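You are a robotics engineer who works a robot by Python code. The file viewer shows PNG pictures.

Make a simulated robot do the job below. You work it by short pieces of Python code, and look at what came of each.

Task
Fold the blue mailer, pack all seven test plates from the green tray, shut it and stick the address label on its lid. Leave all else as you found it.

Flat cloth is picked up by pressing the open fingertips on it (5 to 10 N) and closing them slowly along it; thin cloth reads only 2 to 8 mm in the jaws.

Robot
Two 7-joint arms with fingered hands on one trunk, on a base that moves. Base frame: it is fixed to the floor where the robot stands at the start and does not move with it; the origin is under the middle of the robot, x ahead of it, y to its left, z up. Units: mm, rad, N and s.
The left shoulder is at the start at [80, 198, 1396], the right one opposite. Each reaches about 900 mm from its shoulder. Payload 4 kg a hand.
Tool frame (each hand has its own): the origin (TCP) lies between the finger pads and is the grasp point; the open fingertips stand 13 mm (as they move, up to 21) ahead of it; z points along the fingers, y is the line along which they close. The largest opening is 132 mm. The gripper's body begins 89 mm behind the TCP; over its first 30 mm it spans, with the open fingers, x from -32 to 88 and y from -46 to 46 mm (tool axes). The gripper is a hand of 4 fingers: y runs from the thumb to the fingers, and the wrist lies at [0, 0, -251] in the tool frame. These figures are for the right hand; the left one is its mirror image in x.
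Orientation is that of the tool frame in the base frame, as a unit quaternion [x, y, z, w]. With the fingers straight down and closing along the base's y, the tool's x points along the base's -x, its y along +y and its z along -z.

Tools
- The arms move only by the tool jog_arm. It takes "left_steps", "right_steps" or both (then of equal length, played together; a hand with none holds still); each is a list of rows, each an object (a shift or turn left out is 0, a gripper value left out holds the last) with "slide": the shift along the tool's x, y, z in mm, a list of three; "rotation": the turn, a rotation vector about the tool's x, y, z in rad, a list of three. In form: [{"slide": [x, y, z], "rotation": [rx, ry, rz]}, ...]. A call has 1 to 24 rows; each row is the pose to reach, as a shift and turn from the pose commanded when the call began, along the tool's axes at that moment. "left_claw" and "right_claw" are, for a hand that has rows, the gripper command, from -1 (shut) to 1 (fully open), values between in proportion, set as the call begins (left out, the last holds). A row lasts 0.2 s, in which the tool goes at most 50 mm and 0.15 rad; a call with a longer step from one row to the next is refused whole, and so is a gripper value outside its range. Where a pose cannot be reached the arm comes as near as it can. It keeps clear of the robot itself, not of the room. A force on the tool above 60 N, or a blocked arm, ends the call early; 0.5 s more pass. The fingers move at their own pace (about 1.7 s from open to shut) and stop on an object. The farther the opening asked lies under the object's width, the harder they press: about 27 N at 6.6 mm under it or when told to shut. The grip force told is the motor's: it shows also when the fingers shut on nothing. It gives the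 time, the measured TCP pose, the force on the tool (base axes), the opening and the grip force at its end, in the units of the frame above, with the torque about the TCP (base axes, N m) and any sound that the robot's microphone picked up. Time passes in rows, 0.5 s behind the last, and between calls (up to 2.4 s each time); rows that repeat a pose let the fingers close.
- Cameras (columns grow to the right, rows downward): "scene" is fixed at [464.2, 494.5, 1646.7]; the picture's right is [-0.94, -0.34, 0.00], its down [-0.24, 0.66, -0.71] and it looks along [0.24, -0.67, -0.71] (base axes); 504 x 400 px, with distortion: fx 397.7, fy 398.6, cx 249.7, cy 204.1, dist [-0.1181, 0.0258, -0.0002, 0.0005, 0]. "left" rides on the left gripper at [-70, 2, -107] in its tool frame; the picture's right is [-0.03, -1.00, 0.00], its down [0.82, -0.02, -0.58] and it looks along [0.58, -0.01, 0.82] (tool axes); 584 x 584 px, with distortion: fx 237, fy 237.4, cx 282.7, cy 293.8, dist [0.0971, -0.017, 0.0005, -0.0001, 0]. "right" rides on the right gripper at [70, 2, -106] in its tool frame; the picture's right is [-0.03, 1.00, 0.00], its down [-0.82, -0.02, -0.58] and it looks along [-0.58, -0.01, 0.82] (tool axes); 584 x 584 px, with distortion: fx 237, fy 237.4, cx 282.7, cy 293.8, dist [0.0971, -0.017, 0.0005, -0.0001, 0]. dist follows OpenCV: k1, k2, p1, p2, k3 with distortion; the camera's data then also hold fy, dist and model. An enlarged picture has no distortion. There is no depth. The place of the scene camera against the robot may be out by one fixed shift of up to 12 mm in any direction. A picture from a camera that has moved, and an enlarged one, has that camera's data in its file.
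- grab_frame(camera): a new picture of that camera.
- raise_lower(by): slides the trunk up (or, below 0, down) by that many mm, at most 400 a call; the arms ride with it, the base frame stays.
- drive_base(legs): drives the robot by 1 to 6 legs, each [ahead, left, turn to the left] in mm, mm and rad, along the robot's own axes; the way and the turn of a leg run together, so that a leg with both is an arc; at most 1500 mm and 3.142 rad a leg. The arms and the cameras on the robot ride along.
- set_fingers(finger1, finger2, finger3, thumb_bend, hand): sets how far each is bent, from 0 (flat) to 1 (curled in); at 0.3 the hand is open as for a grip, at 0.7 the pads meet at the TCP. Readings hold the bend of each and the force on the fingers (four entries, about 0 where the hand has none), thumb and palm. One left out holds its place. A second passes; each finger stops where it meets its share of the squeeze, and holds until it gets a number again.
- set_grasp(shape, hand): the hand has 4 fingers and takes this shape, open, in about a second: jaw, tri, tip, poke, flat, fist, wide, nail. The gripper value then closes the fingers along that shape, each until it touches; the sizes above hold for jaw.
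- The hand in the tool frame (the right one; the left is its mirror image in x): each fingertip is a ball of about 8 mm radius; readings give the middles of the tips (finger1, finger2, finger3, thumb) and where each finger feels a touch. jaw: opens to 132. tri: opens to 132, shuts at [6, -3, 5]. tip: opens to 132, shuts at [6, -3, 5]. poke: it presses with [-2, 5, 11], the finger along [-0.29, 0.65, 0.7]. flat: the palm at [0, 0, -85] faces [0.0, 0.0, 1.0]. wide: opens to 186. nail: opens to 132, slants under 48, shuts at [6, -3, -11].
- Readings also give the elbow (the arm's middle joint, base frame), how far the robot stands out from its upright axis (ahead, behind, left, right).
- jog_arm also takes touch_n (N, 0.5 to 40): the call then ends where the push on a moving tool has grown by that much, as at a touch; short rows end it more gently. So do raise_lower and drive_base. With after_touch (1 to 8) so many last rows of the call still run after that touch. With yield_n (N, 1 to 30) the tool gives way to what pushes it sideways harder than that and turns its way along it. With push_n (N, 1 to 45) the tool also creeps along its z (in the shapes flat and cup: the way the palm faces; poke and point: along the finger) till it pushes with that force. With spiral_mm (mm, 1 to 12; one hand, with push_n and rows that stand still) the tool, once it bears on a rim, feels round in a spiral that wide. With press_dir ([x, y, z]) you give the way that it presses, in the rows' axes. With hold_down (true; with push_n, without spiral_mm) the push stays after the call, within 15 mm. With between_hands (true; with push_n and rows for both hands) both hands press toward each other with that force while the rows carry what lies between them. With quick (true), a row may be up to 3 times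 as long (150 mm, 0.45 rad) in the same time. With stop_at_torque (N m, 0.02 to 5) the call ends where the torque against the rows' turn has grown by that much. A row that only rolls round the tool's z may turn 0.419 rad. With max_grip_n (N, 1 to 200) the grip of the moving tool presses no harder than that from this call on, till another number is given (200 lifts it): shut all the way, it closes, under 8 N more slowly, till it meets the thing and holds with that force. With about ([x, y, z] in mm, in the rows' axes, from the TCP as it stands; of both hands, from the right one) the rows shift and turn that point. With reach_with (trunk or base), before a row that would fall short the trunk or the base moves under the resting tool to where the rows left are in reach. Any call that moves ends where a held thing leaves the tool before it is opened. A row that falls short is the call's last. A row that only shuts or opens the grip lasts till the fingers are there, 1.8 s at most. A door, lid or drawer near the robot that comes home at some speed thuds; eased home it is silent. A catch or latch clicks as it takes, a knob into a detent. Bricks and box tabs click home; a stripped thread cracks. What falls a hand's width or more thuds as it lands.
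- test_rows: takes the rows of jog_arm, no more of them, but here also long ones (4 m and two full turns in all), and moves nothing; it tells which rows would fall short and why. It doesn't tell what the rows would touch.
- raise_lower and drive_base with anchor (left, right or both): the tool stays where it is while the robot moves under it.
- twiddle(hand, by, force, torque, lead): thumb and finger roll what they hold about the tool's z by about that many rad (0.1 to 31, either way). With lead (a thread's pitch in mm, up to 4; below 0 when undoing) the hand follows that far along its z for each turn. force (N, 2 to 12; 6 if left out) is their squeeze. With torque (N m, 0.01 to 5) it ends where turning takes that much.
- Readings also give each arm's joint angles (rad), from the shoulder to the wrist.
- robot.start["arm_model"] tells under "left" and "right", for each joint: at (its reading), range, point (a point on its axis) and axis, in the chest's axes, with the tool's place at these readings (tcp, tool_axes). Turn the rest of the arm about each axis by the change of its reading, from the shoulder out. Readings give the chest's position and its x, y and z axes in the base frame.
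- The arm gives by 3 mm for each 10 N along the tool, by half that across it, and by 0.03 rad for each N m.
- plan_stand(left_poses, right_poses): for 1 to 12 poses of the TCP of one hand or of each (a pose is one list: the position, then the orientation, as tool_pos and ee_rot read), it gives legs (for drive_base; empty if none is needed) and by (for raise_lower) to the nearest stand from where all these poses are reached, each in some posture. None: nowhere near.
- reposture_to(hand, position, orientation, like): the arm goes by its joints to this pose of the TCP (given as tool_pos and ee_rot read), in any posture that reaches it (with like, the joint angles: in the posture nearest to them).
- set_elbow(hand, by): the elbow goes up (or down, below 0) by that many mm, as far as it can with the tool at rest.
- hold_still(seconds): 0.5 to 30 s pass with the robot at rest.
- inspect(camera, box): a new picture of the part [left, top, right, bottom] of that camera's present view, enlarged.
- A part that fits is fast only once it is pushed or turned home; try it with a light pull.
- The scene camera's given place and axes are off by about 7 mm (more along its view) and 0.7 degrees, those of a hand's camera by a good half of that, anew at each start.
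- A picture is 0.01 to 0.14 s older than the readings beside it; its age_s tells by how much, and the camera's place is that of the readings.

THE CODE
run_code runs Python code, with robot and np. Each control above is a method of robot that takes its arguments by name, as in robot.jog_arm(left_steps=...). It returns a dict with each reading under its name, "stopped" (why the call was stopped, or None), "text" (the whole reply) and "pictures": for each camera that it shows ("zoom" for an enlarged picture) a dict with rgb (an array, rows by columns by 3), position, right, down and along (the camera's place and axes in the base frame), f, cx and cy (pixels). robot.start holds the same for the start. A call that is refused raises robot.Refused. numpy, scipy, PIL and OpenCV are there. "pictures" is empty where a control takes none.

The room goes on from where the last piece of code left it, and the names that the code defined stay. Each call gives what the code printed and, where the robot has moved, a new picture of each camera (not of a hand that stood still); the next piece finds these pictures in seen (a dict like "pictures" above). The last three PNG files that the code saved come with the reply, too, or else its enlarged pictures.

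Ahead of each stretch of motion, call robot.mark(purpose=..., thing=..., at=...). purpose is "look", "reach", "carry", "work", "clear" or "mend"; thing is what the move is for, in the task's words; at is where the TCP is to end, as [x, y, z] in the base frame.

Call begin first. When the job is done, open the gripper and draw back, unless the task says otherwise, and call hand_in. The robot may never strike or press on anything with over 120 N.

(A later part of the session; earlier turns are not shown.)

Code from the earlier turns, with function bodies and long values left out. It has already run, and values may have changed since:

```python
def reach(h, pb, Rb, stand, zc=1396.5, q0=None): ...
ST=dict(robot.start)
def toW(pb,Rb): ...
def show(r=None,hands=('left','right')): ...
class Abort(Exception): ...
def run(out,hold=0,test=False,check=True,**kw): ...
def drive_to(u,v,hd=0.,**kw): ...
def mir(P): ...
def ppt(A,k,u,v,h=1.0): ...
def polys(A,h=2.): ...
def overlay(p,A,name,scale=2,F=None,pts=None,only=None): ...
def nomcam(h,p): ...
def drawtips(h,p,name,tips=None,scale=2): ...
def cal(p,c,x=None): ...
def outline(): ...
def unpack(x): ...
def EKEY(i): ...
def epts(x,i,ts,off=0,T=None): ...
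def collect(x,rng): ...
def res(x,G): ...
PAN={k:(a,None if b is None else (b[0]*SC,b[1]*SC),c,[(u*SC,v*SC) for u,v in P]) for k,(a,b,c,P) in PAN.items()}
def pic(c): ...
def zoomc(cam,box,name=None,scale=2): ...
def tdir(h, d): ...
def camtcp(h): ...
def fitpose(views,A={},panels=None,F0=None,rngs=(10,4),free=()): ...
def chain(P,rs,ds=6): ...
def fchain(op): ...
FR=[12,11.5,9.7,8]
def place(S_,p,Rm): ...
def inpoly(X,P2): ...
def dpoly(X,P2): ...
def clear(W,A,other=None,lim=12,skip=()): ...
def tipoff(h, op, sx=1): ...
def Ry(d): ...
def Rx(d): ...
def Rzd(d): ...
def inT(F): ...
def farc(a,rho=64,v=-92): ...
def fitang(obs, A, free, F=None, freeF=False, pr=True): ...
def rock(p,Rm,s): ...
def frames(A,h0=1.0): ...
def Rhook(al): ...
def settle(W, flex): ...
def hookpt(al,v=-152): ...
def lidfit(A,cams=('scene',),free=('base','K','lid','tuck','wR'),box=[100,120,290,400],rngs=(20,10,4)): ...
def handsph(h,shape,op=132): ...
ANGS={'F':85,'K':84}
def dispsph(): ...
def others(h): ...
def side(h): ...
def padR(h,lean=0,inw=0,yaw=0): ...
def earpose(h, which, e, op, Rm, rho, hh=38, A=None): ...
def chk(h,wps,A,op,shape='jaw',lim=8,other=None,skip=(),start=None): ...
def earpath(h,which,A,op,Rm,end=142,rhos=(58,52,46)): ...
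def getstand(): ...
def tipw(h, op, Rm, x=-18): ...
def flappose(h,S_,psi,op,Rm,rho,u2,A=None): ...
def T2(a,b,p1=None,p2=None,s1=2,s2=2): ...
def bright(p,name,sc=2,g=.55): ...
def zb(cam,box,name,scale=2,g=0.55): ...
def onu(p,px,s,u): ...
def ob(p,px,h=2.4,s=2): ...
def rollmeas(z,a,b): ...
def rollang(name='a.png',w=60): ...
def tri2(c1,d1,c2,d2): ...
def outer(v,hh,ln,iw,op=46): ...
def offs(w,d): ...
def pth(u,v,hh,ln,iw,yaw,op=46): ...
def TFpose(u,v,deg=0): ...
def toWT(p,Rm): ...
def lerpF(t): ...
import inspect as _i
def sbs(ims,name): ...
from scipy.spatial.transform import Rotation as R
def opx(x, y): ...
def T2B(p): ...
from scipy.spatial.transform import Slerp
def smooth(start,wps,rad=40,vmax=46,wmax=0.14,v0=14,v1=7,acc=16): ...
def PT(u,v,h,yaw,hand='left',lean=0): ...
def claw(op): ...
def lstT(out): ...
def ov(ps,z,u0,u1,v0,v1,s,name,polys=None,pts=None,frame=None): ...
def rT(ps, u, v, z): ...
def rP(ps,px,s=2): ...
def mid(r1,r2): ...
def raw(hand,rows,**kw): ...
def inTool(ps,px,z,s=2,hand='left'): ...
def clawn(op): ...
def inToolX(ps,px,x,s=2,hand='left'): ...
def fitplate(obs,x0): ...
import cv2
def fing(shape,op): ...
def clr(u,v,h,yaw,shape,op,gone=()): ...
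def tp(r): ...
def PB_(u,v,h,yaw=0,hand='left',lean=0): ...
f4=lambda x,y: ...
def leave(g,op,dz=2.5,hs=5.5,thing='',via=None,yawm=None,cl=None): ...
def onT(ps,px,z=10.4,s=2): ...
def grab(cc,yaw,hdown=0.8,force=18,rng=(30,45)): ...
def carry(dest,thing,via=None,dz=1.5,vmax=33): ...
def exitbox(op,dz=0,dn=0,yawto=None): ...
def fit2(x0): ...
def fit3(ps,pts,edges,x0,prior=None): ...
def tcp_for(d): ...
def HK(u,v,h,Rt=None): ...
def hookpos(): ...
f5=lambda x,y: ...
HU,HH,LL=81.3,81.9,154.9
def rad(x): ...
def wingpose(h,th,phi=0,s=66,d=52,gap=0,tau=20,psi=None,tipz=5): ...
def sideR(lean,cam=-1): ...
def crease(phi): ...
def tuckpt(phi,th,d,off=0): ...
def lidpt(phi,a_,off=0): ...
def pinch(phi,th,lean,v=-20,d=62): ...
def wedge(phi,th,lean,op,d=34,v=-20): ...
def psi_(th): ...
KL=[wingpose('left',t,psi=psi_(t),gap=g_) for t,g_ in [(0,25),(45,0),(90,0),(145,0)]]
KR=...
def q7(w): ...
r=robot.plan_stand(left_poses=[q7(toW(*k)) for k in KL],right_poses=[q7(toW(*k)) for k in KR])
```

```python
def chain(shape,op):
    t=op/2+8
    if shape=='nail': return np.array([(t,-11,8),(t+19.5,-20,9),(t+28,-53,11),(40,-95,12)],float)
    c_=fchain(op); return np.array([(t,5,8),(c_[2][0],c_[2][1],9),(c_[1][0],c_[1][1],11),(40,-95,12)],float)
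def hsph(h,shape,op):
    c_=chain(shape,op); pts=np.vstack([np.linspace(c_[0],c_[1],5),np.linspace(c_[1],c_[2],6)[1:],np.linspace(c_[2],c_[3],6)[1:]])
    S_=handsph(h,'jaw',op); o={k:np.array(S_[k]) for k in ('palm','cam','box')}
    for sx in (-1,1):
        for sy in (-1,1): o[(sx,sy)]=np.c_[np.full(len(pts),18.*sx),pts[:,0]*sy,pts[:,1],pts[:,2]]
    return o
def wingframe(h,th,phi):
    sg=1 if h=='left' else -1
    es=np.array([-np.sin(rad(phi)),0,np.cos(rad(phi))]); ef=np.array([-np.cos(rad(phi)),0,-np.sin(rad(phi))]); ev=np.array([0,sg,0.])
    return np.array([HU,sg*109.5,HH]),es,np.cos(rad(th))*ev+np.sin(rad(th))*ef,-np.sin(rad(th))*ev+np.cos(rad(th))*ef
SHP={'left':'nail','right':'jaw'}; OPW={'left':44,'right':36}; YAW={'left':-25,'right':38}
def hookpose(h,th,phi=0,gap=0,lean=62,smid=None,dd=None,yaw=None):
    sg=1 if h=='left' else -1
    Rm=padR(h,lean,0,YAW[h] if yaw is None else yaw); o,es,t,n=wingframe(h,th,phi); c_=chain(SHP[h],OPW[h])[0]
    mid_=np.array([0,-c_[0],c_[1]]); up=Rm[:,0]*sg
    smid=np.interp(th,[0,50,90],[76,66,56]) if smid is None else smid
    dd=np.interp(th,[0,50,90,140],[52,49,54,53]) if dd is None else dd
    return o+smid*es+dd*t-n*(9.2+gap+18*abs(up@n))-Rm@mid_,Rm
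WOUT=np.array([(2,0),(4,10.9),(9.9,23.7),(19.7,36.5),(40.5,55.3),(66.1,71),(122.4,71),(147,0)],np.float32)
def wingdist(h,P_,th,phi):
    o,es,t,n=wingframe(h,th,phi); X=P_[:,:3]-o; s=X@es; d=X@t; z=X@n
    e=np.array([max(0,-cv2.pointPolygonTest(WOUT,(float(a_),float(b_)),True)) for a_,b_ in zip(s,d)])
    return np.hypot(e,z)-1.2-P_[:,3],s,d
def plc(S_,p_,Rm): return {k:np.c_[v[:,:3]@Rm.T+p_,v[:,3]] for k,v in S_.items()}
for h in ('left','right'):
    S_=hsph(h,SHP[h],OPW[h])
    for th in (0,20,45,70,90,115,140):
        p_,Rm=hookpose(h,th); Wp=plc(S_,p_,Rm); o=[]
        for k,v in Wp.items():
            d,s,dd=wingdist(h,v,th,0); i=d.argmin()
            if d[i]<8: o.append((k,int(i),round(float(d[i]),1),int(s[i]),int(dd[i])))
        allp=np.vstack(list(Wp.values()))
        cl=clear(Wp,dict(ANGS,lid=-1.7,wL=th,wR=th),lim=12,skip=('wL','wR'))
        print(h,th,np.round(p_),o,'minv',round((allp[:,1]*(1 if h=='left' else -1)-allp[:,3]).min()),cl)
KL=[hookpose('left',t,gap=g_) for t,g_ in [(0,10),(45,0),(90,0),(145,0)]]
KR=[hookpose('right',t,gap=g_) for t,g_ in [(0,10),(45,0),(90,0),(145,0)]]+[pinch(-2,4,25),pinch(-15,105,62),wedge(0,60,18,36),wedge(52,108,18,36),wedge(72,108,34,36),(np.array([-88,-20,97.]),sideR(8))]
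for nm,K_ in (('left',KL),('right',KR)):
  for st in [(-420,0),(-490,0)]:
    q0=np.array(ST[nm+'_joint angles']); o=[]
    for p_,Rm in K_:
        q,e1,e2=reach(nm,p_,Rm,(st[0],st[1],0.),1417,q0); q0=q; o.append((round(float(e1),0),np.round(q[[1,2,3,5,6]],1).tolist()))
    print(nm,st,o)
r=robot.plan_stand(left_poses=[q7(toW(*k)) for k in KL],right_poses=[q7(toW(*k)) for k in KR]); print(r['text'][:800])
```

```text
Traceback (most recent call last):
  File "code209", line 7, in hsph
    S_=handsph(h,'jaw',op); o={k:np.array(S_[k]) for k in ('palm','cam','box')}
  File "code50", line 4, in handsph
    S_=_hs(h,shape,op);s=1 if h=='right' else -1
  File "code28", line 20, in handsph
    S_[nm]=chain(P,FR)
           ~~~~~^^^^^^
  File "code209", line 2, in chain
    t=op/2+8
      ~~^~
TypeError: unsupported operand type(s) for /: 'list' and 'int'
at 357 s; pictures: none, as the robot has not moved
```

```python
chain2=chain
print(FR)
def chain(P,FR):
    P=np.array(P,float); o=[]
    for i in range(len(P)-1):
        for s in np.linspace(0,1,6,endpoint=False): o.append(np.r_[P[i]+(P[i+1]-P[i])*s,FR[i]+(FR[min(i+1,len(FR)-1)]-FR[i])*s])
    o.append(np.r_[P[-1],FR[-1]]); return np.array(o)
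import types
def codeno(f):
    try: return int(f.__code__.co_filename[4:])
    except: return None
G_=globals(); new={k for k,v in G_.items() if isinstance(v,types.FunctionType) and (codeno(v) or 0)>=139}
def allnames(c_):
    s=set(c_.co_names)
    for k in c_.co_consts:
        if isinstance(k,types.CodeType): s|=allnames(k)
    return s
used=set()
for k,v in list(G_.items()):
    if isinstance(v,types.FunctionType) and (codeno(v) or 999)<139:
        n_=allnames(v.__code__); used|=n_
        if n_&new: print(k,codeno(v),n_&new)
print(sorted(k for k in used if k in G_ and not callable(G_[k]) and not isinstance(G_[k],types.ModuleType)))
def hsph(h,shape,op):
    c_=chain2(shape,op); pts=np.vstack([np.linspace(c_[0],c_[1],5),np.linspace(c_[1],c_[2],6)[1:],np.linspace(c_[2],c_[3],6)[1:]])
    S_=handsph(h,'jaw',op); o={k:np.array(S_[k]) for k in ('palm','cam','box')}
    for sx in (-1,1):
        for sy in (-1,1): o[(sx,sy)]=np.c_[np.full(len(pts),18.*sx),pts[:,0]*sy,pts[:,1],pts[:,2]]
    return o
def hookpose(h,th,phi=0,gap=0,lean=62,smid=None,dd=None,yaw=None):
    sg=1 if h=='left' else -1
    Rm=padR(h,lean,0,YAW[h] if yaw is None else yaw); o,es,t,n=wingframe(h,th,phi); c_=chain2(SHP[h],OPW[h])[0]
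    mid_=np.array([0,-c_[0],c_[1]]); up=Rm[:,0]*sg
    smid=np.interp(th,[0,50,90],[76,66,56]) if smid is None else smid
    dd=np.interp(th,[0,50,90,140],[52,49,54,53]) if dd is None else dd
    return o+smid*es+dd*t-n*(9.2+gap+18*abs(up@n))-Rm@mid_,Rm
for h in ('left','right'):
    S_=hsph(h,SHP[h],OPW[h])
    for th in (0,20,45,70,90,115,140):
        p_,Rm=hookpose(h,th); Wp=plc(S_,p_,Rm); o=[]
        for k,v in Wp.items():
            d,s,dd=wingdist(h,v,th,0); i=d.argmin()
            if d[i]<8: o.append((k,int(i),round(float(d[i]),1),int(s[i]),int(dd[i])))
        allp=np.vstack(list(Wp.values()))
        cl=clear(Wp,dict(ANGS,lid=-1.7,wL=th,wR=th),lim=12,skip=('wL','wR'))
        print(h,th,np.round(p_),o,'minv',round((allp[:,1]*(1 if h=='left' else -1)-allp[:,3]).min()),cl)
KL=[hookpose('left',t,gap=g_) for t,g_ in [(0,10),(45,0),(90,0),(145,0)]]
KR=[hookpose('right',t,gap=g_) for t,g_ in [(0,10),(45,0),(90,0),(145,0)]]+[pinch(-2,4,25),pinch(-15,105,62),wedge(0,60,18,36),wedge(52,108,18,36),wedge(72,108,34,36),(np.array([-88,-20,97.]),sideR(8))]
for nm,K_ in (('left',KL),('right',KR)):
  for st in [(-420,0),(-490,0)]:
    q0=np.array(ST[nm+'_joint angles']); o=[]
    for p_,Rm in K_:
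        q,e1,e2=reach(nm,p_,Rm,(st[0],st[1],0.),1417,q0); q0=q; o.append((round(float(e1),0),np.round(q[[1,2,3,5,6]],1).tolist()))
    print(nm,st,o)
r=robot.plan_stand(left_poses=[q7(toW(*k)) for k in KL],right_poses=[q7(toW(*k)) for k in KR]); print(r['text'][:800])
```

```text
[12, 11.5, 9.7, 8]
_hs 28 {'chain'}
['ANG', 'ANGS', 'BF', 'BF2', 'CAL', 'EDGE', 'EI', 'ENRM', 'FLAT', 'FR', 'LAB', 'LOG', 'MOD', 'OUT', 'PAN', 'SC', 'SLOT', 'ST', 'TA', 'TF', 'TIPS', 'VIEWS', 'ZT', 'c_', 'eo', 'pr_', 'ps', 'robot', 'roll', 'x']
left 0 [ 94. 130. 153.] [((-1, -1), 0, 0.0, 60, 55), ((-1, 1), 0, 7.0, 60, 1), ((1, -1), 8, 4.4, 108, 85), ((1, 1), 0, -3.2, 91, -5)] minv 80 (-1, 1)-lid:11 (1, 1)-lid:-3
left 20 [ 74. 131. 149.] [((-1, -1), 0, -0.0, 56, 56)] minv 81 
left 45 [ 51. 122. 144.] [((-1, -1), 0, -0.0, 51, 57), ((1, -1), 0, 5.8, 82, 41)] minv 72 
left 70 [ 32. 105. 138.] [((-1, -1), 0, 1.6, 45, 59), ((1, -1), 0, 0.0, 76, 43)] minv 55 
left 90 [ 23.  91. 133.] [((1, -1), 0, -0.0, 71, 46)] minv 41 
left 115 [ 22.  70. 133.] [((1, -1), 0, 0.0, 71, 48)] minv 20 
left 140 [ 30.  49. 133.] [((1, -1), 0, 0.0, 71, 50)] minv -1 
right 0 [ 110. -138.  160.] [((-1, -1), 4, -9.8, 100, 59), ((1, -1), 2, -7.8, 64, 47)] minv -48 palm-lid:9 palm-tuck:11 (-1, 1)-lid:-11 (-1, 1)-tuck:9 (1, 1)-lid:-11
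right 20 [  93. -140.  156.] [((-1, -1), 5, -9.6, 99, 62), ((1, -1), 2, -8.9, 60, 53)] minv -47 (-1, 1)-lid:-11 (1, 1)-lid:-10
right 45 [  71. -134.  151.] [((-1, -1), 6, -10.6, 97, 70), ((-1, 1), 3, 4.8, 89, -13), ((1, -1), 3, -8.6, 57, 63), ((1, 1), 0, -6.1, 51, -1)] minv -53 (-1, 1)-lid:-11 (1, 1)-lid:-8
right 70 [  51. -119.  145.] [((-1, -1), 6, 1.0, 91, 77), ((-1, 1), 0, -5.2, 76, 2), ((1, -1), 1, -1.4, 47, 61)] minv -67 (-1, 1)-lid:-0 (1, 1)-lid:11
right 90 [  40. -101.  140.] [((1, -1), 0, 1.2, 40, 60)] minv -86 (-1, 1)-lid:11
right 115 [ 41. -74. 140.] [((-1, -1), 0, 3.8, 71, 45), ((1, -1), 0, 1.6, 40, 61)] minv -113 (-1, 1)-lid:10
right 140 [ 51. -53. 140.] [((-1, -1), 0, 0.0, 71, 44), ((1, -1), 0, 4.6, 40, 61)] minv -134 (-1, 1)-lid:-1 (1, 1)-lid:10
left (-420, 0) [(27.0, [-0.1, -0.3, 2.4, 1.2, 1.1]), (26.0, [-0.3, -0.3, 2.5, 1.0, 1.2]), (0.0, [-0.3, -0.4, 2.5, -0.9, -1.9]), (0.0, [-0.3, -0.4, 2.5, -0.8, -1.5])]
left (-490, 0) [(25.0, [0.1, -0.2, 2.2, 1.3, 1.0]), (26.0, [-0.1, -0.3, 2.3, 1.2, 1.1]), (20.0, [-0.2, -0.3, 2.4, 1.0, 1.3]), (0.0, [-0.1, -0.4, 2.3, -0.9, -1.6])]
right (-420, 0) [(0.0, [-0.1, 0.3, 1.7, 1.8, 2.1]), (0.0, [-0.2, 0.3, 1.8, 1.9, 2.2]), (0.0, [-0.2, 0.3, 1.8, 2.0, 2.2]), (0.0, [-0.1, 0.3, 1.6, 2.1, 2.2]), (0.0, [-0.2, 1.3, 1.3, 2.7, -0.7]), (0.0, [-0.4, 0.5, 2.1, 1.5, 0.2]), (0.0, [-0.2, 1.3, 1.2, 2.8, -0.9]), (0.0, [-0.4, 0.8, 1.9, 2.6, -0.5]), (0.0, [-0.4, 0.3, 2.2, 2.0, 0.1]), (0.0, [-0.4, 0.6, 1.9, 2.6, -0.5])]
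right (-490, 0) [(0.0, [0.1, 0.2, 1.5, 1.6, 2.2]), (0.0, [-0.0, 0.3, 1.6, 1.7, 2.2]), (0.0, [-0.1, 0.3, 1.6, 1.8, 2.2]), (0.0, [0.1, 0.2, 1.5, 1.9, 2.3]), (0.0, [0.1, 1.1, 1.2, 2.5, -0.7]), (0.0, [-0.3, 0.5, 1.9, 1.4, 0.2]), (0.0, [0.2, 1.0, 1.1, 2.7, -0.8]), (0.0, [-0.3, 0.8, 1.6, 2.5, -0.5]), (0.0, [-0.4, 0.5, 2.0, 1.9, -0.0]), (0.0, [-0.3, 0.7, 1.7, 2.5, -0.5])]
legs: [[0.0, 150.0, 0.0]]
by: 0.0
at 357 s; pictures: scene
```

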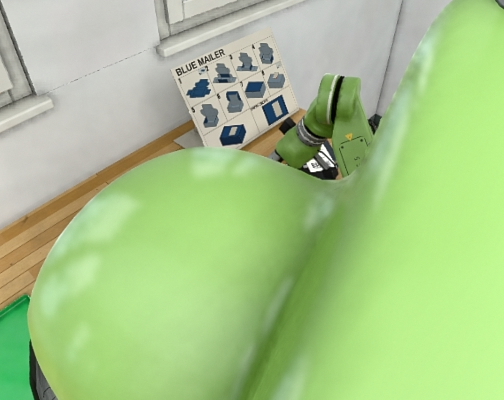

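```python
def evalw(h,lean,yaw,op,shape,ths=(0,20,45,70,90,115,140),pr=False):
    SHP[h]=shape; OPW[h]=op; S_=hsph(h,shape,op); res=[]
    for th in ths:
        p_,Rm=hookpose(h,th,lean=lean,yaw=yaw); Wp=plc(S_,p_,Rm); allp=np.vstack(list(Wp.values()))
        inner=np.vstack([v for k,v in Wp.items() if not(isinstance(k,tuple) and k[1]==-1)]); outer=np.vstack([v for k,v in Wp.items() if (isinstance(k,tuple) and k[1]==-1)])
        di=wingdist(h,inner,th,0)[0].min(); d,s,dd=wingdist(h,outer,th,0); i=d.argmin()
        m=(np.abs(allp[:,1])<115)&(allp[:,2]>75); dl=(HU-1.2-allp[m,0]-allp[m,3]).min() if m.any() else 99
        mw=(np.abs(allp[:,1])<130)&(allp[:,0]>-95); dw=(allp[mw,2]-allp[mw,3]).min()-84
        res.append((th,round(di),round(d[i]),int(s[i]),round(dl),round(dw),round((allp[:,1]*(1 if h=='left' else -1)-allp[:,3]).min())))
    return res
for h,shape,op,yaw,lean in [('left','nail',44,-35,62),('left','nail',30,-45,62),('left','jaw',30,-45,62),('right','jaw',36,-38,62),('right','jaw',24,-48,62),('right','jaw',24,-48,50)]:
    print(h,shape,op,yaw,lean,evalw(h,lean,yaw,op,shape))
    for st in [(-420,0),(-500,0)]:
        o=[]; q0=np.array([-0.1,0.3,0.3,1.7,2.3,1.8,0.0]) if h=='left' else np.array(ST['right_joint angles'])
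        for th in (0,90,140):
            q,e1,e2=reach(h,*hookpose(h,th,lean=lean,yaw=yaw),(st[0],st[1],0.),1417,q0); q0=q; o.append((round(float(e1)),np.round(q,1).tolist()))
        print('   ',st,o)
```

```text
left nail 44 -35 62 [(0, 2, 0, 60, 2, 50, 87), (20, 21, 0, 56, 22, 46, 88), (45, 33, 0, 51, 46, 41, 77), (70, 38, 0, 76, 63, 35, 63), (90, 32, 0, 71, 72, 30, 49), (115, 27, 0, 71, 35, 30, 27), (140, 32, 0, 71, 26, 15, 6)]
    (-420, 0) [(34, [-0.1, -0.0, -0.1, 2.4, 2.8, 1.8, 0.6]), (34, [-0.4, -0.3, -0.4, 2.5, 2.8, 0.8, 1.3]), (0, [-0.1, -0.3, -0.4, 2.4, 0.9, -1.0, -2.0])]
    (-500, 0) [(33, [-0.1, 0.2, -0.4, 2.3, 2.8, 1.5, 0.8]), (32, [-0.3, -0.0, -0.4, 2.4, 2.8, 1.2, 1.1]), (25, [-0.4, -0.0, -0.4, 2.4, 2.8, 1.1, 1.2])]
left nail 30 -45 62 [(0, 2, 0, 60, 21, 52, 106), (20, 16, 0, 56, 41, 48, 106), (45, 28, 0, 51, 46, 41, 95), (70, 22, 0, 76, 61, 35, 83), (90, 16, 0, 71, 71, 30, 69), (115, 15, 0, 71, 34, 30, 47), (140, 22, 0, 71, 23, 30, 25)]
    (-420, 0) [(38, [0.1, 0.2, -0.4, 2.5, 2.8, 2.1, 0.2]), (35, [-0.1, -0.2, 0.1, 2.4, 2.8, 2.0, 0.4]), (41, [-0.5, -0.5, 0.1, 2.3, 2.8, 1.1, 1.1])]
    (-500, 0) [(39, [0.0, 0.4, -0.4, 2.3, 2.8, 2.0, 0.3]), (40, [-0.2, 0.1, -0.4, 2.5, 2.8, 1.7, 0.6]), (36, [-0.3, 0.1, -0.4, 2.4, 2.8, 1.4, 0.9])]
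left jaw 30 -45 62 [(0, 2, 0, 64, 99, 82, 114), (20, 16, 0, 56, 99, 78, 114), (45, 28, 0, 51, 46, 41, 103), (70, 22, 0, 76, 61, 35, 92), (90, 16, 0, 71, 71, 30, 77), (115, 15, 0, 71, 40, 30, 55), (140, 22, 0, 71, 31, 30, 33)]
    (-420, 0) [(66, [0.2, 0.3, -0.4, 2.5, 2.8, 2.4, 0.0]), (43, [-0.2, -0.3, -0.1, 2.5, 2.8, 1.6, 0.7]), (35, [-0.4, -0.4, 0.0, 2.4, 2.8, 1.3, 0.9])]
    (-500, 0) [(39, [0.1, 0.4, -0.4, 2.3, 2.8, 2.1, 0.2]), (39, [-0.1, 0.2, -0.4, 2.5, 2.8, 1.8, 0.5]), (37, [-0.3, 0.1, -0.4, 2.5, 2.8, 1.5, 0.8])]
right jaw 36 -38 62 [(0, 0, -3, 66, 6, 50, 104), (20, 17, 0, 56, 31, 46, 104), (45, 31, 0, 51, 44, 41, 94), (70, 29, 0, 76, 61, 35, 81), (90, 24, 0, 71, 70, 30, 66), (115, 20, 0, 71, 40, 30, 45), (140, 25, 0, 71, 32, 30, 23)]
    (-420, 0) [(39, [0.1, 0.0, -0.1, 2.4, 2.8, 2.1, 0.4]), (39, [-0.4, -0.4, -0.3, 2.5, 2.8, 1.0, 1.1]), (0, [0.0, -0.3, -0.3, 2.5, 1.0, -1.1, -2.1])]
    (-500, 0) [(36, [-0.0, 0.3, -0.4, 2.4, 2.8, 1.8, 0.6]), (36, [-0.2, -0.0, -0.4, 2.5, 2.8, 1.4, 0.9]), (30, [-0.3, -0.0, -0.4, 2.4, 2.8, 1.2, 1.1])]
right jaw 24 -48 62 [(0, 0, 0, 60, 99, 82, 120), (20, 12, 0, 56, 99, 78, 120), (45, 21, 0, 82, 99, 73, 110), (70, 16, 0, 76, 59, 35, 98), (90, 10, 0, 71, 69, 30, 83), (115, 9, 0, 71, 39, 30, 61), (140, 18, 0, 71, 30, 30, 39)]
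    (-420, 0) [(65, [0.3, 0.1, 0.0, 2.3, 2.8, 2.5, -0.1]), (47, [0.1, 0.0, -0.2, 2.5, 2.8, 2.4, 0.0]), (31, [-0.3, -0.3, 0.0, 2.4, 2.8, 1.7, 0.7])]
    (-500, 0) [(40, [0.1, 0.5, -0.4, 2.2, 2.8, 2.2, 0.1]), (40, [0.0, 0.2, -0.4, 2.5, 2.8, 2.1, 0.3]), (39, [-0.2, 0.1, -0.4, 2.5, 2.8, 1.7, 0.6])]
right jaw 24 -48 50 [(0, -4, 0, 62, 99, 80, 116), (20, 10, 0, 58, 99, 76, 117), (45, 20, 0, 80, 61, 71, 106), (70, 14, 0, 74, 56, 37, 96), (90, 9, 0, 69, 67, 32, 82), (115, 8, 0, 69, 37, 32, 60), (140, 18, 0, 69, 29, 32, 37)]
    (-420, 0) [(25, [0.2, 0.2, -0.2, 2.3, 2.8, 2.4, -0.1]), (37, [0.1, -0.1, 0.0, 2.4, 2.8, 2.3, 0.0]), (28, [-0.1, -0.2, 0.1, 2.4, 2.8, 2.0, 0.4])]
    (-500, 0) [(49, [0.2, 0.3, -0.0, 2.0, 2.8, 2.3, 0.0]), (48, [0.1, 0.1, -0.0, 2.2, 2.8, 2.3, 0.1]), (43, [-0.1, 0.1, -0.0, 2.2, 2.8, 2.1, 0.3])]
at 357 s; pictures: none, as the robot has not moved
```

```python
import inspect as _insp
print(robot.start['arm_model']['left'])
show()
print(ST['chest position'],ST['trunk travel left (down, up)'],getstand())
print(WOUT)
```

```text
{'at': [-0.47072, -0.46024, 1.09921, 1.40394, 1.90956, 2.7927, -2.33211], 'range': [[-1.8675, 1.8675], [-1.15192, 2.16421], [-0.45379, 1.65806], [0.03491, 2.56563], [-2.86234, 2.86234], [-2.86234, 2.86234], [-3.00197, 3.00197]], 'point': [[78.4, 198.2, 100.2], [78.5, 198.2, 0.1], [12.2, 232.0, -150.4], [127.3, 173.4, -263.6], [219.4, 126.5, -251.2], [384.0, 42.7, -156.6], [384.1, 42.7, -226.6]], 'axis': [[-0.0011, 0.0005, 1.0], [-0.4536, -0.8912, -0.0001], [-0.4536, -0.8912, -0.0001], [-0.4536, -0.8912, -0.0001], [-0.7933, 0.4037, -0.4558], [-0.598, 0.6272, 0.499], [-0.0013, 0.0006, 1.0]], 'slides': [False, False, False, False, False, False, False], 'tcp': [384.3, 42.6, -407.9], 'tool_axes': [[-1.0, 0.0001, -0.0013], [0.0001, 1.0, -0.0006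], [0.0013, -0.0006, -1.0]]}
left B [ -4.8 -38.3  28.5] z [-0. -0. -1.] y [ 0.01 -1.    0.  ] F [ 0.4 -0.1  1. ] open 37.5 ff [14.4, 14.3, 13.1, 0.0, 13.9, 0.0] q [-0.61  0.15  0.15  1.59  2.23  2.4   1.25]
right B [  -3.9 -278.1  209.7] z [ 0.46  0.01 -0.89] y [-0.04  1.   -0.01] F [ 0.6  1.1 -0.2] open 19.0 ff [0.0, 0.0, 0.2, 0.0, 0.0, 0.1] q [ 0.35 -0.62  0.89  2.06  2.41  2.38  0.39]
[357.0, 270.5, 1417.7] [-827.0, 13.0] (np.float64(-419.3970663933149), np.float64(-9.635049182968828), np.float64(0.01823406104468317))
[[  2.    0. ]
 [  4.   10.9]
 [  9.9  23.7]
 [ 19.7  36.5]
 [ 40.5  55.3]
 [ 66.1  71. ]
 [122.4  71. ]
 [147.    0. ]]
at 357 s; pictures: none, as the robot has not moved
```

```python
from PIL import Image
for c in ['scene','left','right']:
    p=robot.grab_frame(camera=c)['pictures'][c]
    Image.fromarray(p['rgb']).resize((p['rgb'].shape[1]*2,p['rgb'].shape[0]*2),Image.LANCZOS).save(f'now_{c}.png')
```

```text
at 357 s; pictures: now_scene.png, now_left.png, now_right.png
```

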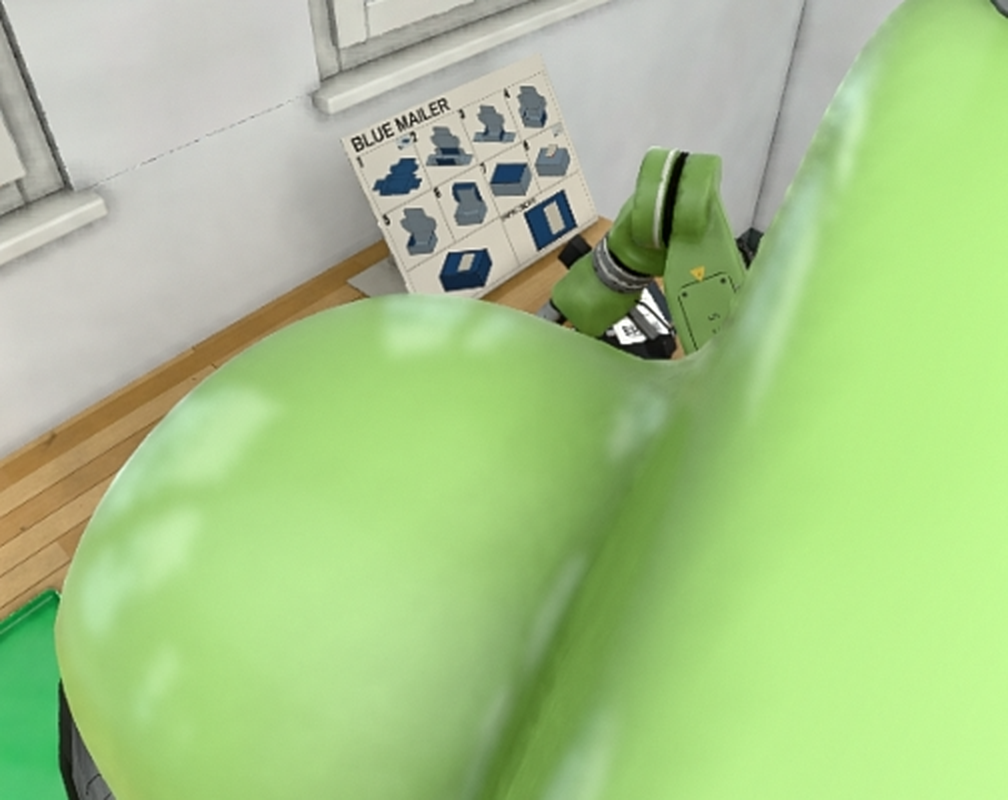

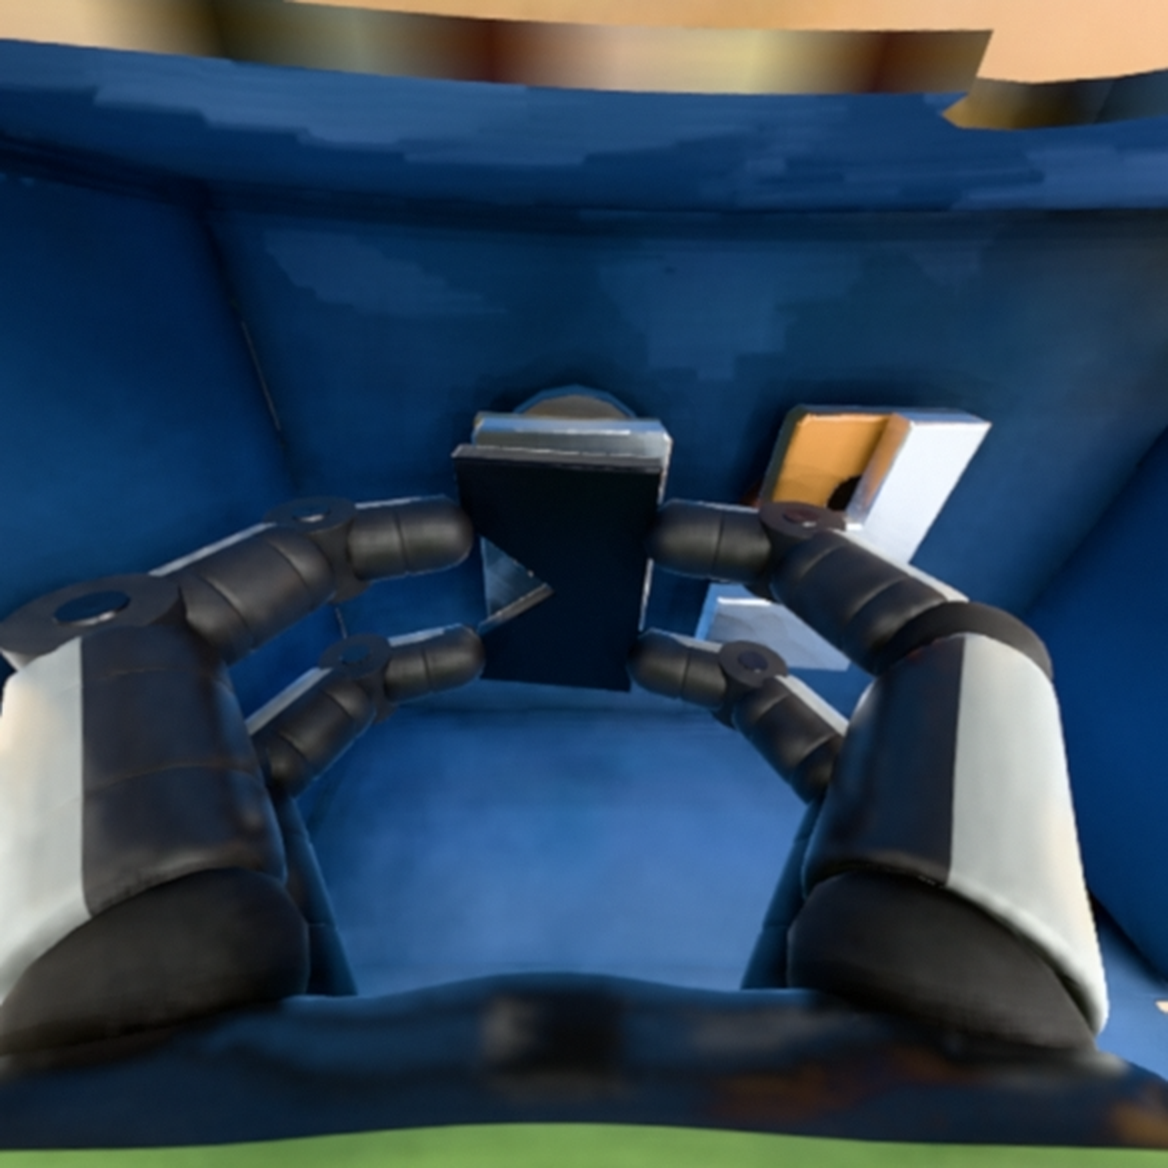

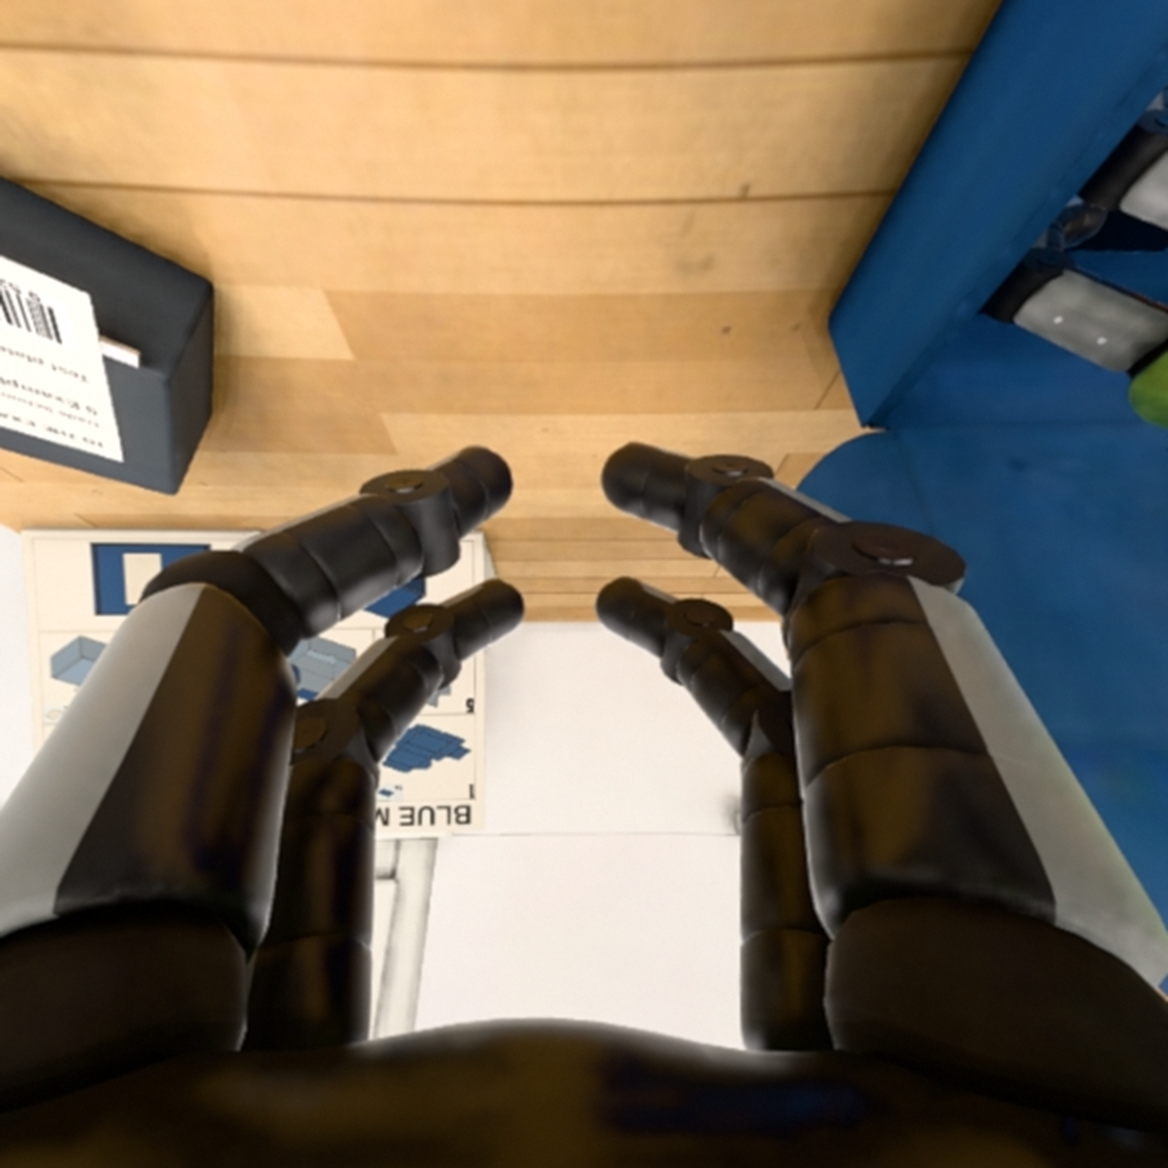

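```python
def rake(h,th,lean=20,op=64,s=66,d=52,gap=0,phi=0,yaw=0):
    sg=1 if h=='left' else -1
    Rm=Rzd(yaw*sg)@sideR(lean); o,es,t,n=wingframe(h,th,phi)
    ball=o+s*es+d*t-n*(9.2+gap)
    return ball-Rm@np.array([18.*sg,-(op/2+8),5.]),Rm
for lean in (12,18,25):
  for op in (50,64,80):
    out=[]
    h='right'; S_=hsph(h,'jaw',op)
    for th in (0,20,45,70,90,115,140):
        p_,Rm=rake(h,th,lean,op,s=70); Wp=plc(S_,p_,Rm)
        rear=np.vstack([v for k,v in Wp.items() if isinstance(k,tuple) and k[1]==-1]); oth=np.vstack([v for k,v in Wp.items() if not(isinstance(k,tuple) and k[1]==-1)])
        dr,s_,d_=wingdist(h,rear,th,0); i=dr.argmin(); do=wingdist(h,oth,th,0)[0].min()
        allp=np.vstack([rear,oth]); m=(np.abs(allp[:,1])-allp[:,3]<109)&(allp[:,2]<320); dl=(HU-1.2-allp[m,0]-allp[m,3]).min() if m.any() else 99
        out.append((th,round(dr[i]),int(s_[i]),int(d_[i]),round(do),round(dl),round((allp[:,2]-allp[:,3]).min())))
    print(lean,op,out)
for stand in [(-420,-9,0.018),(-470,0,0)]:
  for lean in (12,18,25):
    for h in ('left','right'):
        q=np.array(ST[h+'_joint angles']); o=[]
        for th in (0,45,90,140):
            p_,Rm=rake(h,th,lean,64,s=70); q,e,a=reach(h,p_,Rm,stand,1417,q); o.append((round(e),round(a,2),q[[2,4,5,6]].round(2).tolist()))
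        print(stand,lean,h,o)
```

```text
12 50 [(0, 0, 70, 52, 29, 99, 130), (20, 0, 70, 52, 32, 99, 130), (45, 0, 70, 52, 33, 99, 130), (70, -1, 135, 48, 35, 87, 130), (90, -3, 126, 43, 36, 31, 130), (115, -7, 126, 44, 38, 30, 130), (140, -10, 126, 46, 39, 20, 130)]
12 64 [(0, -2, 135, 52, 31, 99, 127), (20, -2, 135, 52, 33, 99, 127), (45, -2, 135, 52, 35, 99, 127), (70, -2, 135, 52, 35, 94, 127), (90, -3, 127, 47, 37, 34, 127), (115, -5, 127, 47, 39, 32, 127), (140, -8, 92, 46, 42, 21, 127)]
12 80 [(0, -5, 135, 52, 33, 99, 124), (20, -5, 135, 53, 36, 99, 124), (45, -3, 135, 55, 37, 99, 124), (70, -3, 127, 51, 37, 101, 124), (90, -3, 127, 51, 38, 36, 124), (115, -4, 92, 45, 41, 33, 124), (140, -7, 92, 47, 46, 23, 124)]
18 50 [(0, -4, 135, 52, 31, 99, 124), (20, -3, 135, 52, 34, 99, 124), (45, -3, 135, 53, 35, 99, 124), (70, -2, 127, 49, 35, 97, 124), (90, -3, 127, 49, 37, 35, 124), (115, -4, 92, 44, 40, 33, 124), (140, -7, 92, 46, 43, 22, 124)]
18 64 [(0, -7, 134, 52, 34, 99, 119), (20, -6, 134, 54, 36, 99, 119), (45, -4, 134, 57, 36, 99, 119), (70, -3, 127, 53, 36, 104, 119), (90, -3, 127, 53, 37, 38, 119), (115, -4, 92, 45, 41, 34, 119), (140, -6, 92, 47, 46, 24, 119)]
18 80 [(0, -9, 127, 52, 37, 99, 114), (20, -9, 127, 54, 39, 99, 114), (45, -7, 127, 56, 38, 99, 114), (70, -5, 127, 57, 37, 112, 114), (90, -3, 127, 57, 38, 40, 114), (115, -3, 93, 47, 43, 36, 114), (140, -5, 93, 48, 49, 25, 114)]
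25 50 [(0, -7, 127, 52, 35, 99, 116), (20, -7, 127, 53, 38, 99, 116), (45, -6, 127, 54, 37, 99, 116), (70, -4, 127, 55, 36, 109, 116), (90, -3, 127, 56, 37, 40, 116), (115, -3, 93, 47, 42, 36, 116), (140, -5, 93, 48, 48, 25, 116)]
25 64 [(0, -11, 126, 52, 38, 99, 110), (20, -11, 126, 54, 40, 99, 110), (45, -9, 126, 57, 38, 99, 110), (70, -6, 126, 59, 37, 115, 110), (90, -3, 126, 60, 38, 42, 110), (115, -3, 93, 48, 43, 37, 110), (140, -4, 93, 49, 50, 26, 110)]
25 80 [(0, -11, 119, 52, 43, 99, 103), (20, -12, 119, 55, 43, 99, 103), (45, -12, 126, 61, 40, 99, 103), (70, -7, 126, 64, 39, 123, 103), (90, -3, 126, 64, 41, 45, 103), (115, -2, 94, 49, 46, 38, 103), (140, -3, 94, 50, 54, 28, 103)]
(-420, -9, 0.018) 12 left [(0, np.float64(0.0), [0.79, 2.07, 2.6, -1.04]), (0, np.float64(0.0), [0.83, 2.03, 2.63, -1.04]), (0, np.float64(0.0), [0.83, 1.99, 2.66, -0.95]), (0, np.float64(0.0), [0.8, 1.95, 2.67, -0.84])]
(-420, -9, 0.018) 12 right [(0, np.float64(0.0), [1.15, 2.23, 2.37, -0.82]), (0, np.float64(0.0), [1.18, 2.22, 2.39, -0.8]), (0, np.float64(0.0), [1.17, 2.18, 2.41, -0.69]), (0, np.float64(0.0), [1.15, 2.14, 2.42, -0.59])]
(-420, -9, 0.018) 18 left [(0, np.float64(0.0), [0.63, 2.2, 2.42, -0.9]), (0, np.float64(0.0), [0.65, 2.18, 2.44, -0.88]), (0, np.float64(0.0), [0.64, 2.12, 2.46, -0.78]), (0, np.float64(0.0), [0.64, 2.06, 2.48, -0.67])]
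(-420, -9, 0.018) 18 right [(0, np.float64(0.0), [1.02, 2.32, 2.23, -0.72]), (0, np.float64(0.0), [1.03, 2.3, 2.24, -0.69]), (0, np.float64(0.0), [1.02, 2.25, 2.25, -0.57]), (0, np.float64(0.0), [1.02, 2.19, 2.28, -0.47])]
(-420, -9, 0.018) 25 left [(0, np.float64(0.0), [0.5, 2.36, 2.19, -0.74]), (0, np.float64(0.0), [0.5, 2.34, 2.19, -0.71]), (0, np.float64(0.0), [0.49, 2.27, 2.2, -0.58]), (0, np.float64(0.0), [0.5, 2.18, 2.23, -0.48])]
(-420, -9, 0.018) 25 right [(0, np.float64(0.0), [0.87, 2.42, 2.04, -0.6]), (0, np.float64(0.0), [0.87, 2.41, 2.03, -0.56]), (0, np.float64(0.0), [0.86, 2.33, 2.04, -0.43]), (0, np.float64(0.0), [0.87, 2.25, 2.08, -0.32])]
(-470, 0, 0) 12 left [(0, np.float64(0.0), [0.69, 2.11, 2.55, -0.98]), (0, np.float64(0.0), [0.75, 2.05, 2.61, -1.0]), (0, np.float64(0.0), [0.77, 2.0, 2.64, -0.93]), (0, np.float64(0.0), [0.73, 1.98, 2.63, -0.83])]
(-470, 0, 0) 12 right [(0, np.float64(0.0), [1.08, 2.27, 2.33, -0.82]), (0, np.float64(0.0), [1.14, 2.24, 2.36, -0.81]), (0, np.float64(0.0), [1.15, 2.2, 2.38, -0.73]), (0, np.float64(0.0), [1.12, 2.18, 2.38, -0.63])]
(-470, 0, 0) 18 left [(0, np.float64(0.0), [0.57, 2.23, 2.38, -0.85]), (0, np.float64(0.0), [0.61, 2.19, 2.43, -0.86]), (0, np.float64(0.0), [0.62, 2.13, 2.45, -0.78]), (0, np.float64(0.0), [0.6, 2.09, 2.45, -0.67])]
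(-470, 0, 0) 18 right [(0, np.float64(0.0), [0.98, 2.35, 2.19, -0.73]), (0, np.float64(0.0), [1.02, 2.33, 2.22, -0.72]), (0, np.float64(0.0), [1.02, 2.28, 2.24, -0.63]), (0, np.float64(0.0), [1.0, 2.24, 2.25, -0.52])]
(-470, 0, 0) 25 left [(0, np.float64(0.0), [0.47, 2.36, 2.16, -0.71]), (0, np.float64(0.0), [0.48, 2.33, 2.19, -0.69]), (0, np.float64(0.0), [0.49, 2.27, 2.21, -0.6]), (0, np.float64(0.0), [0.48, 2.21, 2.22, -0.5])]
(-470, 0, 0) 25 right [(0, np.float64(0.0), [0.86, 2.45, 2.02, -0.63]), (0, np.float64(0.0), [0.88, 2.43, 2.03, -0.6]), (0, np.float64(0.0), [0.88, 2.36, 2.05, -0.5]), (0, np.float64(0.0), [0.87, 2.3, 2.06, -0.4])]
at 357 s; pictures: none, as the robot has not moved
```

```python
WP=np.array(WOUT,float)
def closest_poly(s,d):
    P_=np.c_[s,d]; A_=WP; B_=np.roll(WP,-1,0); E=B_-A_
    t=np.clip(((P_[:,None,:]-A_)*E).sum(-1)/(E*E).sum(-1),0,1); C=A_+t[...,None]*E
    D_=np.linalg.norm(P_[:,None,:]-C,axis=-1); i=D_.argmin(1); c=C[np.arange(len(s)),i]
    cr=E[None,:,0]*(P_[:,None,1]-A_[None,:,1])-E[None,:,1]*(P_[:,None,0]-A_[None,:,0])
    ins=(cr<=0).all(1)|(cr>=0).all(1)
    c[ins]=P_[ins]; return c
def simw(paths,op,mu=0.6,fr=0.15,sb=47,pr=True,sub=6,it=60,Myl=190.,Myw=128.):
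    # both wings symmetric if paths=='both' handled via factor nW
    path,nW=paths; h='right'; sg=-1
    S_=hsph(h,'jaw',op); sp=np.vstack([S_[(-1,-1)],S_[(1,-1)]])
    ang=np.zeros(2); pl=np.zeros(2); fs=np.zeros(2)   # phi, th ; plastic ; friction state
    My=np.array([Myl,Myw]); k=My*(1-fr)/sb; Mf=My*fr; kf=Mf/1.0
    anch={}; log=[]; kc=2.0
    dense_=[]
    for a_,b_ in zip(path[:-1],path[1:]):
        for t in np.linspace(0,1,sub,endpoint=False): dense_.append((a_[0]*(1-t)+b_[0]*t,a_[1] if t<.5 else b_[1]))
    dense_.append(path[-1])
    for j,(p_,Rm) in enumerate(dense_):
        X=sp[:,:3]@Rm.T+p_; a0=ang.copy()
        for _ in range(it):
            o,es,t,n=wingframe(h,ang[1],ang[0]); Y=X-o; s=Y@es; d=Y@t; c=closest_poly(s,d)
            C=o+c[:,:1]*es+c[:,1:]*t; D_=C-X; dist=np.linalg.norm(D_,axis=1); pen=sp[:,3]+1.2-dist
            M=np.zeros(2); K=np.zeros((2,2)); na={}; Ft=np.zeros(3); cs=None
            for i in np.nonzero(pen>0)[0]:
                nn=D_[i]/dist[i]; N=kc*pen[i]; a_=anch.get(i,np.array([s[i],d[i]]))
                sl=(np.array([s[i],d[i]])-a_); f=kc*(sl[0]*es+sl[1]*t); f-=nn*(f@nn); fn=np.linalg.norm(f)
                if fn>mu*N: sl=sl*mu*N/fn; f=f*mu*N/fn
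                na[i]=np.array([s[i],d[i]])-sl; F=N*nn+f; r_=C[i]-o
                J=np.array([np.cross([0,-1.,0],r_),n*c[i,1]])*np.pi/180
                M+=(J@F)*180/np.pi*np.array([nW,1]); K+=kc*(J@J.T)*180/np.pi*np.array([[nW],[1]]); Ft+=F; cs=c[i]
            el=np.clip(k*(ang-pl),-(My-Mf),My-Mf); f_=np.clip(fs+kf*(ang-a0),-Mf,Mf)
            M-=el+f_; K+=np.diag(k+kf)
            st=np.clip(np.linalg.solve(K,M),-.5,.5); ang+=st
            if np.abs(st).max()<1e-3: break
        anch=na; fs=f_; pl=ang-el/k
        if j%sub==0: log.append((ang.round(0).tolist(),None if cs is None else cs.round().tolist(),Ft.round(1).tolist()))
    return log,pl
def rakepath(h,ths,op,s=60,leans=(8,14,28),ds=(52,49,54,53),smax=None):
    out=[]
    for th in ths:
        out.append(rake(h,th,np.interp(th,[0,70,140],leans),op,s=np.interp(th,[0,50,90],[s+10,s,s-4]),d=np.interp(th,[0,50,90,140],ds)))
    return out
ths=list(range(-5,146,10))
for nW in (1,2):
  for mu in (0.3,0.7):
    log,pl=simw((rakepath('right',ths,50,62),nW),50,mu=mu)
    print(nW,mu,'plastic',pl.round())
    print('  ',[(t,l[0],l[1]) for t,l in zip(ths,log)][1::2])
```

```text
1 0.3 plastic [ 2. -0.]
   [(5, [2.0, 2.0], [71.0, 52.0]), (25, [10.0, 12.0], [68.0, 49.0]), (45, [19.0, 21.0], [69.0, 41.0]), (65, [32.0, 23.0], [74.0, 29.0]), (85, [44.0, 21.0], [78.0, 12.0]), (105, [48.0, 8.0], [79.0, 0.0]), (125, [45.0, 9.0], [76.0, 12.0]), (145, [40.0, 8.0], [69.0, 0.0])]
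1 0.7 plastic [-0. 95.]
   [(5, [2.0, 2.0], [71.0, 52.0]), (25, [9.0, 13.0], [68.0, 49.0]), (45, [14.0, 28.0], [68.0, 42.0]), (65, [12.0, 54.0], [68.0, 40.0]), (85, [12.0, 85.0], [137.0, 29.0]), (105, [12.0, 122.0], [124.0, 27.0]), (125, [3.0, 132.0], [90.0, 46.0]), (145, [-5.0, 142.0], [78.0, 55.0])]
2 0.3 plastic [ 2. -0.]
   [(5, [3.0, 1.0], [71.0, 52.0]), (25, [15.0, 5.0], [68.0, 49.0]), (45, [27.0, 8.0], [69.0, 41.0]), (65, [39.0, 8.0], [74.0, 29.0]), (85, [47.0, 7.0], [78.0, 13.0]), (105, [48.0, 6.0], [79.0, 0.0]), (125, [46.0, 7.0], [76.0, 12.0]), (145, [40.0, 6.0], [69.0, 0.0])]
2 0.7 plastic [ 2. -0.]
   [(5, [3.0, 1.0], [71.0, 52.0]), (25, [15.0, 5.0], [68.0, 49.0]), (45, [26.0, 9.0], [69.0, 41.0]), (65, [38.0, 9.0], [74.0, 29.0]), (85, [47.0, 8.0], [78.0, 13.0]), (105, [48.0, 7.0], [79.0, 0.0]), (125, [46.0, 8.0], [76.0, 12.0]), (145, [40.0, 7.0], [69.0, 0.0])]
at 357 s; pictures: none, as the robot has not moved
```

```python
def sim3(PL,PR,op,mu=0.6,fr=0.15,sb=47,sub=5,it=50,Myl=190.,Myw=128.,du=0):
    SP={h:np.vstack([v for k,v in hsph(h,'jaw',op).items()]) for h in ('left','right')}
    ang=np.zeros(3); pl=np.zeros(3); fs=np.zeros(3)
    My=np.array([Myl,Myw,Myw]); k=My*(1-fr)/sb; Mf=My*fr; kf=Mf/1.0
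    anch={}; log=[]; kc=1.5
    def dn(path):
        o=[]
        for a_,b_ in zip(path[:-1],path[1:]):
            for t in np.linspace(0,1,sub,endpoint=False): o.append((a_[0]*(1-t)+b_[0]*t,a_[1]*(1-t)+b_[1]*t))
        return o+[path[-1]]
    DL,DR=dn(PL),dn(PR)
    for j in range(len(DL)):
        X={'left':SP['left'][:,:3]@DL[j][1].T+DL[j][0]+[du,0,0],'right':SP['right'][:,:3]@DR[j][1].T+DR[j][0]+[du,0,0]}; a0=ang.copy()
        for _ in range(it):
            M=np.zeros(3); K=np.zeros((3,3)); na={}; cs={}
            for w,h in ((1,'left'),(2,'right')):
                o,es,t,n=wingframe(h,ang[w],ang[0]); Y=X[h]-o; s=Y@es; d=Y@t; near=np.nonzero(np.abs(Y@n)<SP[h][:,3]+1.3)[0]
                if not len(near): continue
                c=closest_poly(s[near],d[near]); C=o+c[:,:1]*es+c[:,1:]*t; D_=C-X[h][near]; dist=np.linalg.norm(D_,axis=1); pen=SP[h][near,3]+1.2-dist
                for m in np.nonzero(pen>0)[0]:
                    i=near[m]; nn=D_[m]/dist[m]; N=kc*pen[m]; cur=np.array([s[i],d[i]]); sl=cur-anch.get((h,i),cur)
                    f=kc*(sl[0]*es+sl[1]*t); f-=nn*(f@nn); fn=np.linalg.norm(f)
                    if fn>mu*N: sl=sl*mu*N/fn; f=f*mu*N/fn
                    na[(h,i)]=cur-sl; F=N*nn+f; J=np.zeros((3,3)); J[0]=np.cross([0,-1.,0],C[m]-o); J[w]=n*c[m,1]
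                    M+=J@F; K+=kc*(J@J.T)*np.pi/180; cs[h[0]]=c[m].round().astype(int).tolist()
            el=np.clip(k*(ang-pl),-(My-Mf),My-Mf); f_=np.clip(fs+kf*(ang-a0),-Mf,Mf)
            M-=el+f_; K+=np.diag(k+kf); st=np.clip(np.linalg.solve(K,M),-.5,.5); ang+=st
            if np.abs(st).max()<1e-3: break
        anch=na; fs=f_; pl=ang-el/k
        if j%sub==0: log.append((ang.round().astype(int).tolist(),cs))
    return log,pl
OP=50
def rk(h,th,phi=None):
    phi=np.interp(th,[0,40,75,100,140],[0,4,3,0,-3]) if phi is None else phi
    return rake(h,th,np.interp(th,[0,70,140],(8,14,28)),OP,s=np.interp(th,[0,30,60,90],[72,70,68,62]),d=np.interp(th,[0,50,90,140],(59,56,54,55)),phi=phi)
def holdpose(h,s=112,d=42,gap=0,lean=8):
    sg=1 if h=='left' else -1; Rm=sideR(lean)
    return np.array([HU-9.2-gap,sg*(109.5+d),HH+s])-Rm@np.array([18.*sg,(OP/2+8),5.]),Rm
def lerpP(a,b,t): return (a[0]*(1-t)+b[0]*t, Slerp([0,1],R.from_matrix([a[1],b[1]]))(t).as_matrix())
tl=list(range(-5,146,10))
PL=[rk('left',t) for t in tl]; H=holdpose('right')
PR=[H]*8+[lerpP(H,rk('right',-5),t) for t in (.25,.5,.75)]+[rk('right',t) for t in tl]
PL=PL+[PL[-1]]*4+[rk('left',t) for t in (135,125,115,105,95,85,75)]
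print(len(PL),len(PR))
for mu in (0.3,0.7):
    log,pl=sim3(PL,PR,OP,mu); print(mu,pl.round())
    for l in log[1::2]+[log[-1]]: print('  ',l)
```

```text
27 27
0.3 [ -0. 104.  91.]
   ([0, 5, -1], {'l': [72, 59], 'r': [112, 42]})
   ([1, 26, -2], {'l': [70, 58], 'r': [112, 42]})
   ([2, 45, -6], {'l': [68, 58], 'r': [112, 41]})
   ([2, 65, -6], {'l': [129, 51], 'r': [112, 41]})
   ([3, 87, -4], {'l': [130, 50]})
   ([2, 109, -4], {'l': [121, 49]})
   ([0, 130, 16], {'l': [94, 49], 'r': [71, 58]})
   ([-1, 150, 38], {'l': [87, 51], 'r': [68, 59]})
   ([0, 151, 57], {'l': [87, 50], 'r': [128, 55]})
   ([0, 151, 78], {'l': [87, 51], 'r': [127, 58]})
   ([0, 130, 97], {'l': [87, 49], 'r': [126, 59]})
   ([-2, 112, 117], {'r': [98, 54]})
   ([-9, 112, 131], {'r': [80, 60]})
   ([-12, 112, 138], {'r': [79, 63]})
0.7 [ -0. 108.  96.]
   ([0, 5, -1], {'l': [72, 59], 'r': [112, 42]})
   ([1, 25, -3], {'l': [70, 58], 'r': [112, 42]})
   ([3, 44, -7], {'l': [68, 57], 'r': [112, 41]})
   ([3, 65, -7], {'l': [130, 50], 'r': [112, 41]})
   ([3, 87, -5], {'l': [130, 50]})
   ([3, 110, -5], {'l': [122, 47]})
   ([2, 132, 14], {'l': [95, 46], 'r': [71, 58]})
   ([2, 154, 35], {'l': [95, 49], 'r': [69, 58]})
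   ([2, 155, 55], {'l': [95, 49], 'r': [129, 51]})
   ([2, 155, 76], {'l': [95, 49], 'r': [129, 52]})
   ([2, 133, 98], {'l': [88, 45], 'r': [129, 53]})
   ([2, 116, 120], {'r': [101, 48]})
   ([-3, 116, 137], {'r': [86, 52]})
   ([-7, 116, 143], {'r': [83, 57]})
at 357 s; pictures: none, as the robot has not moved
```

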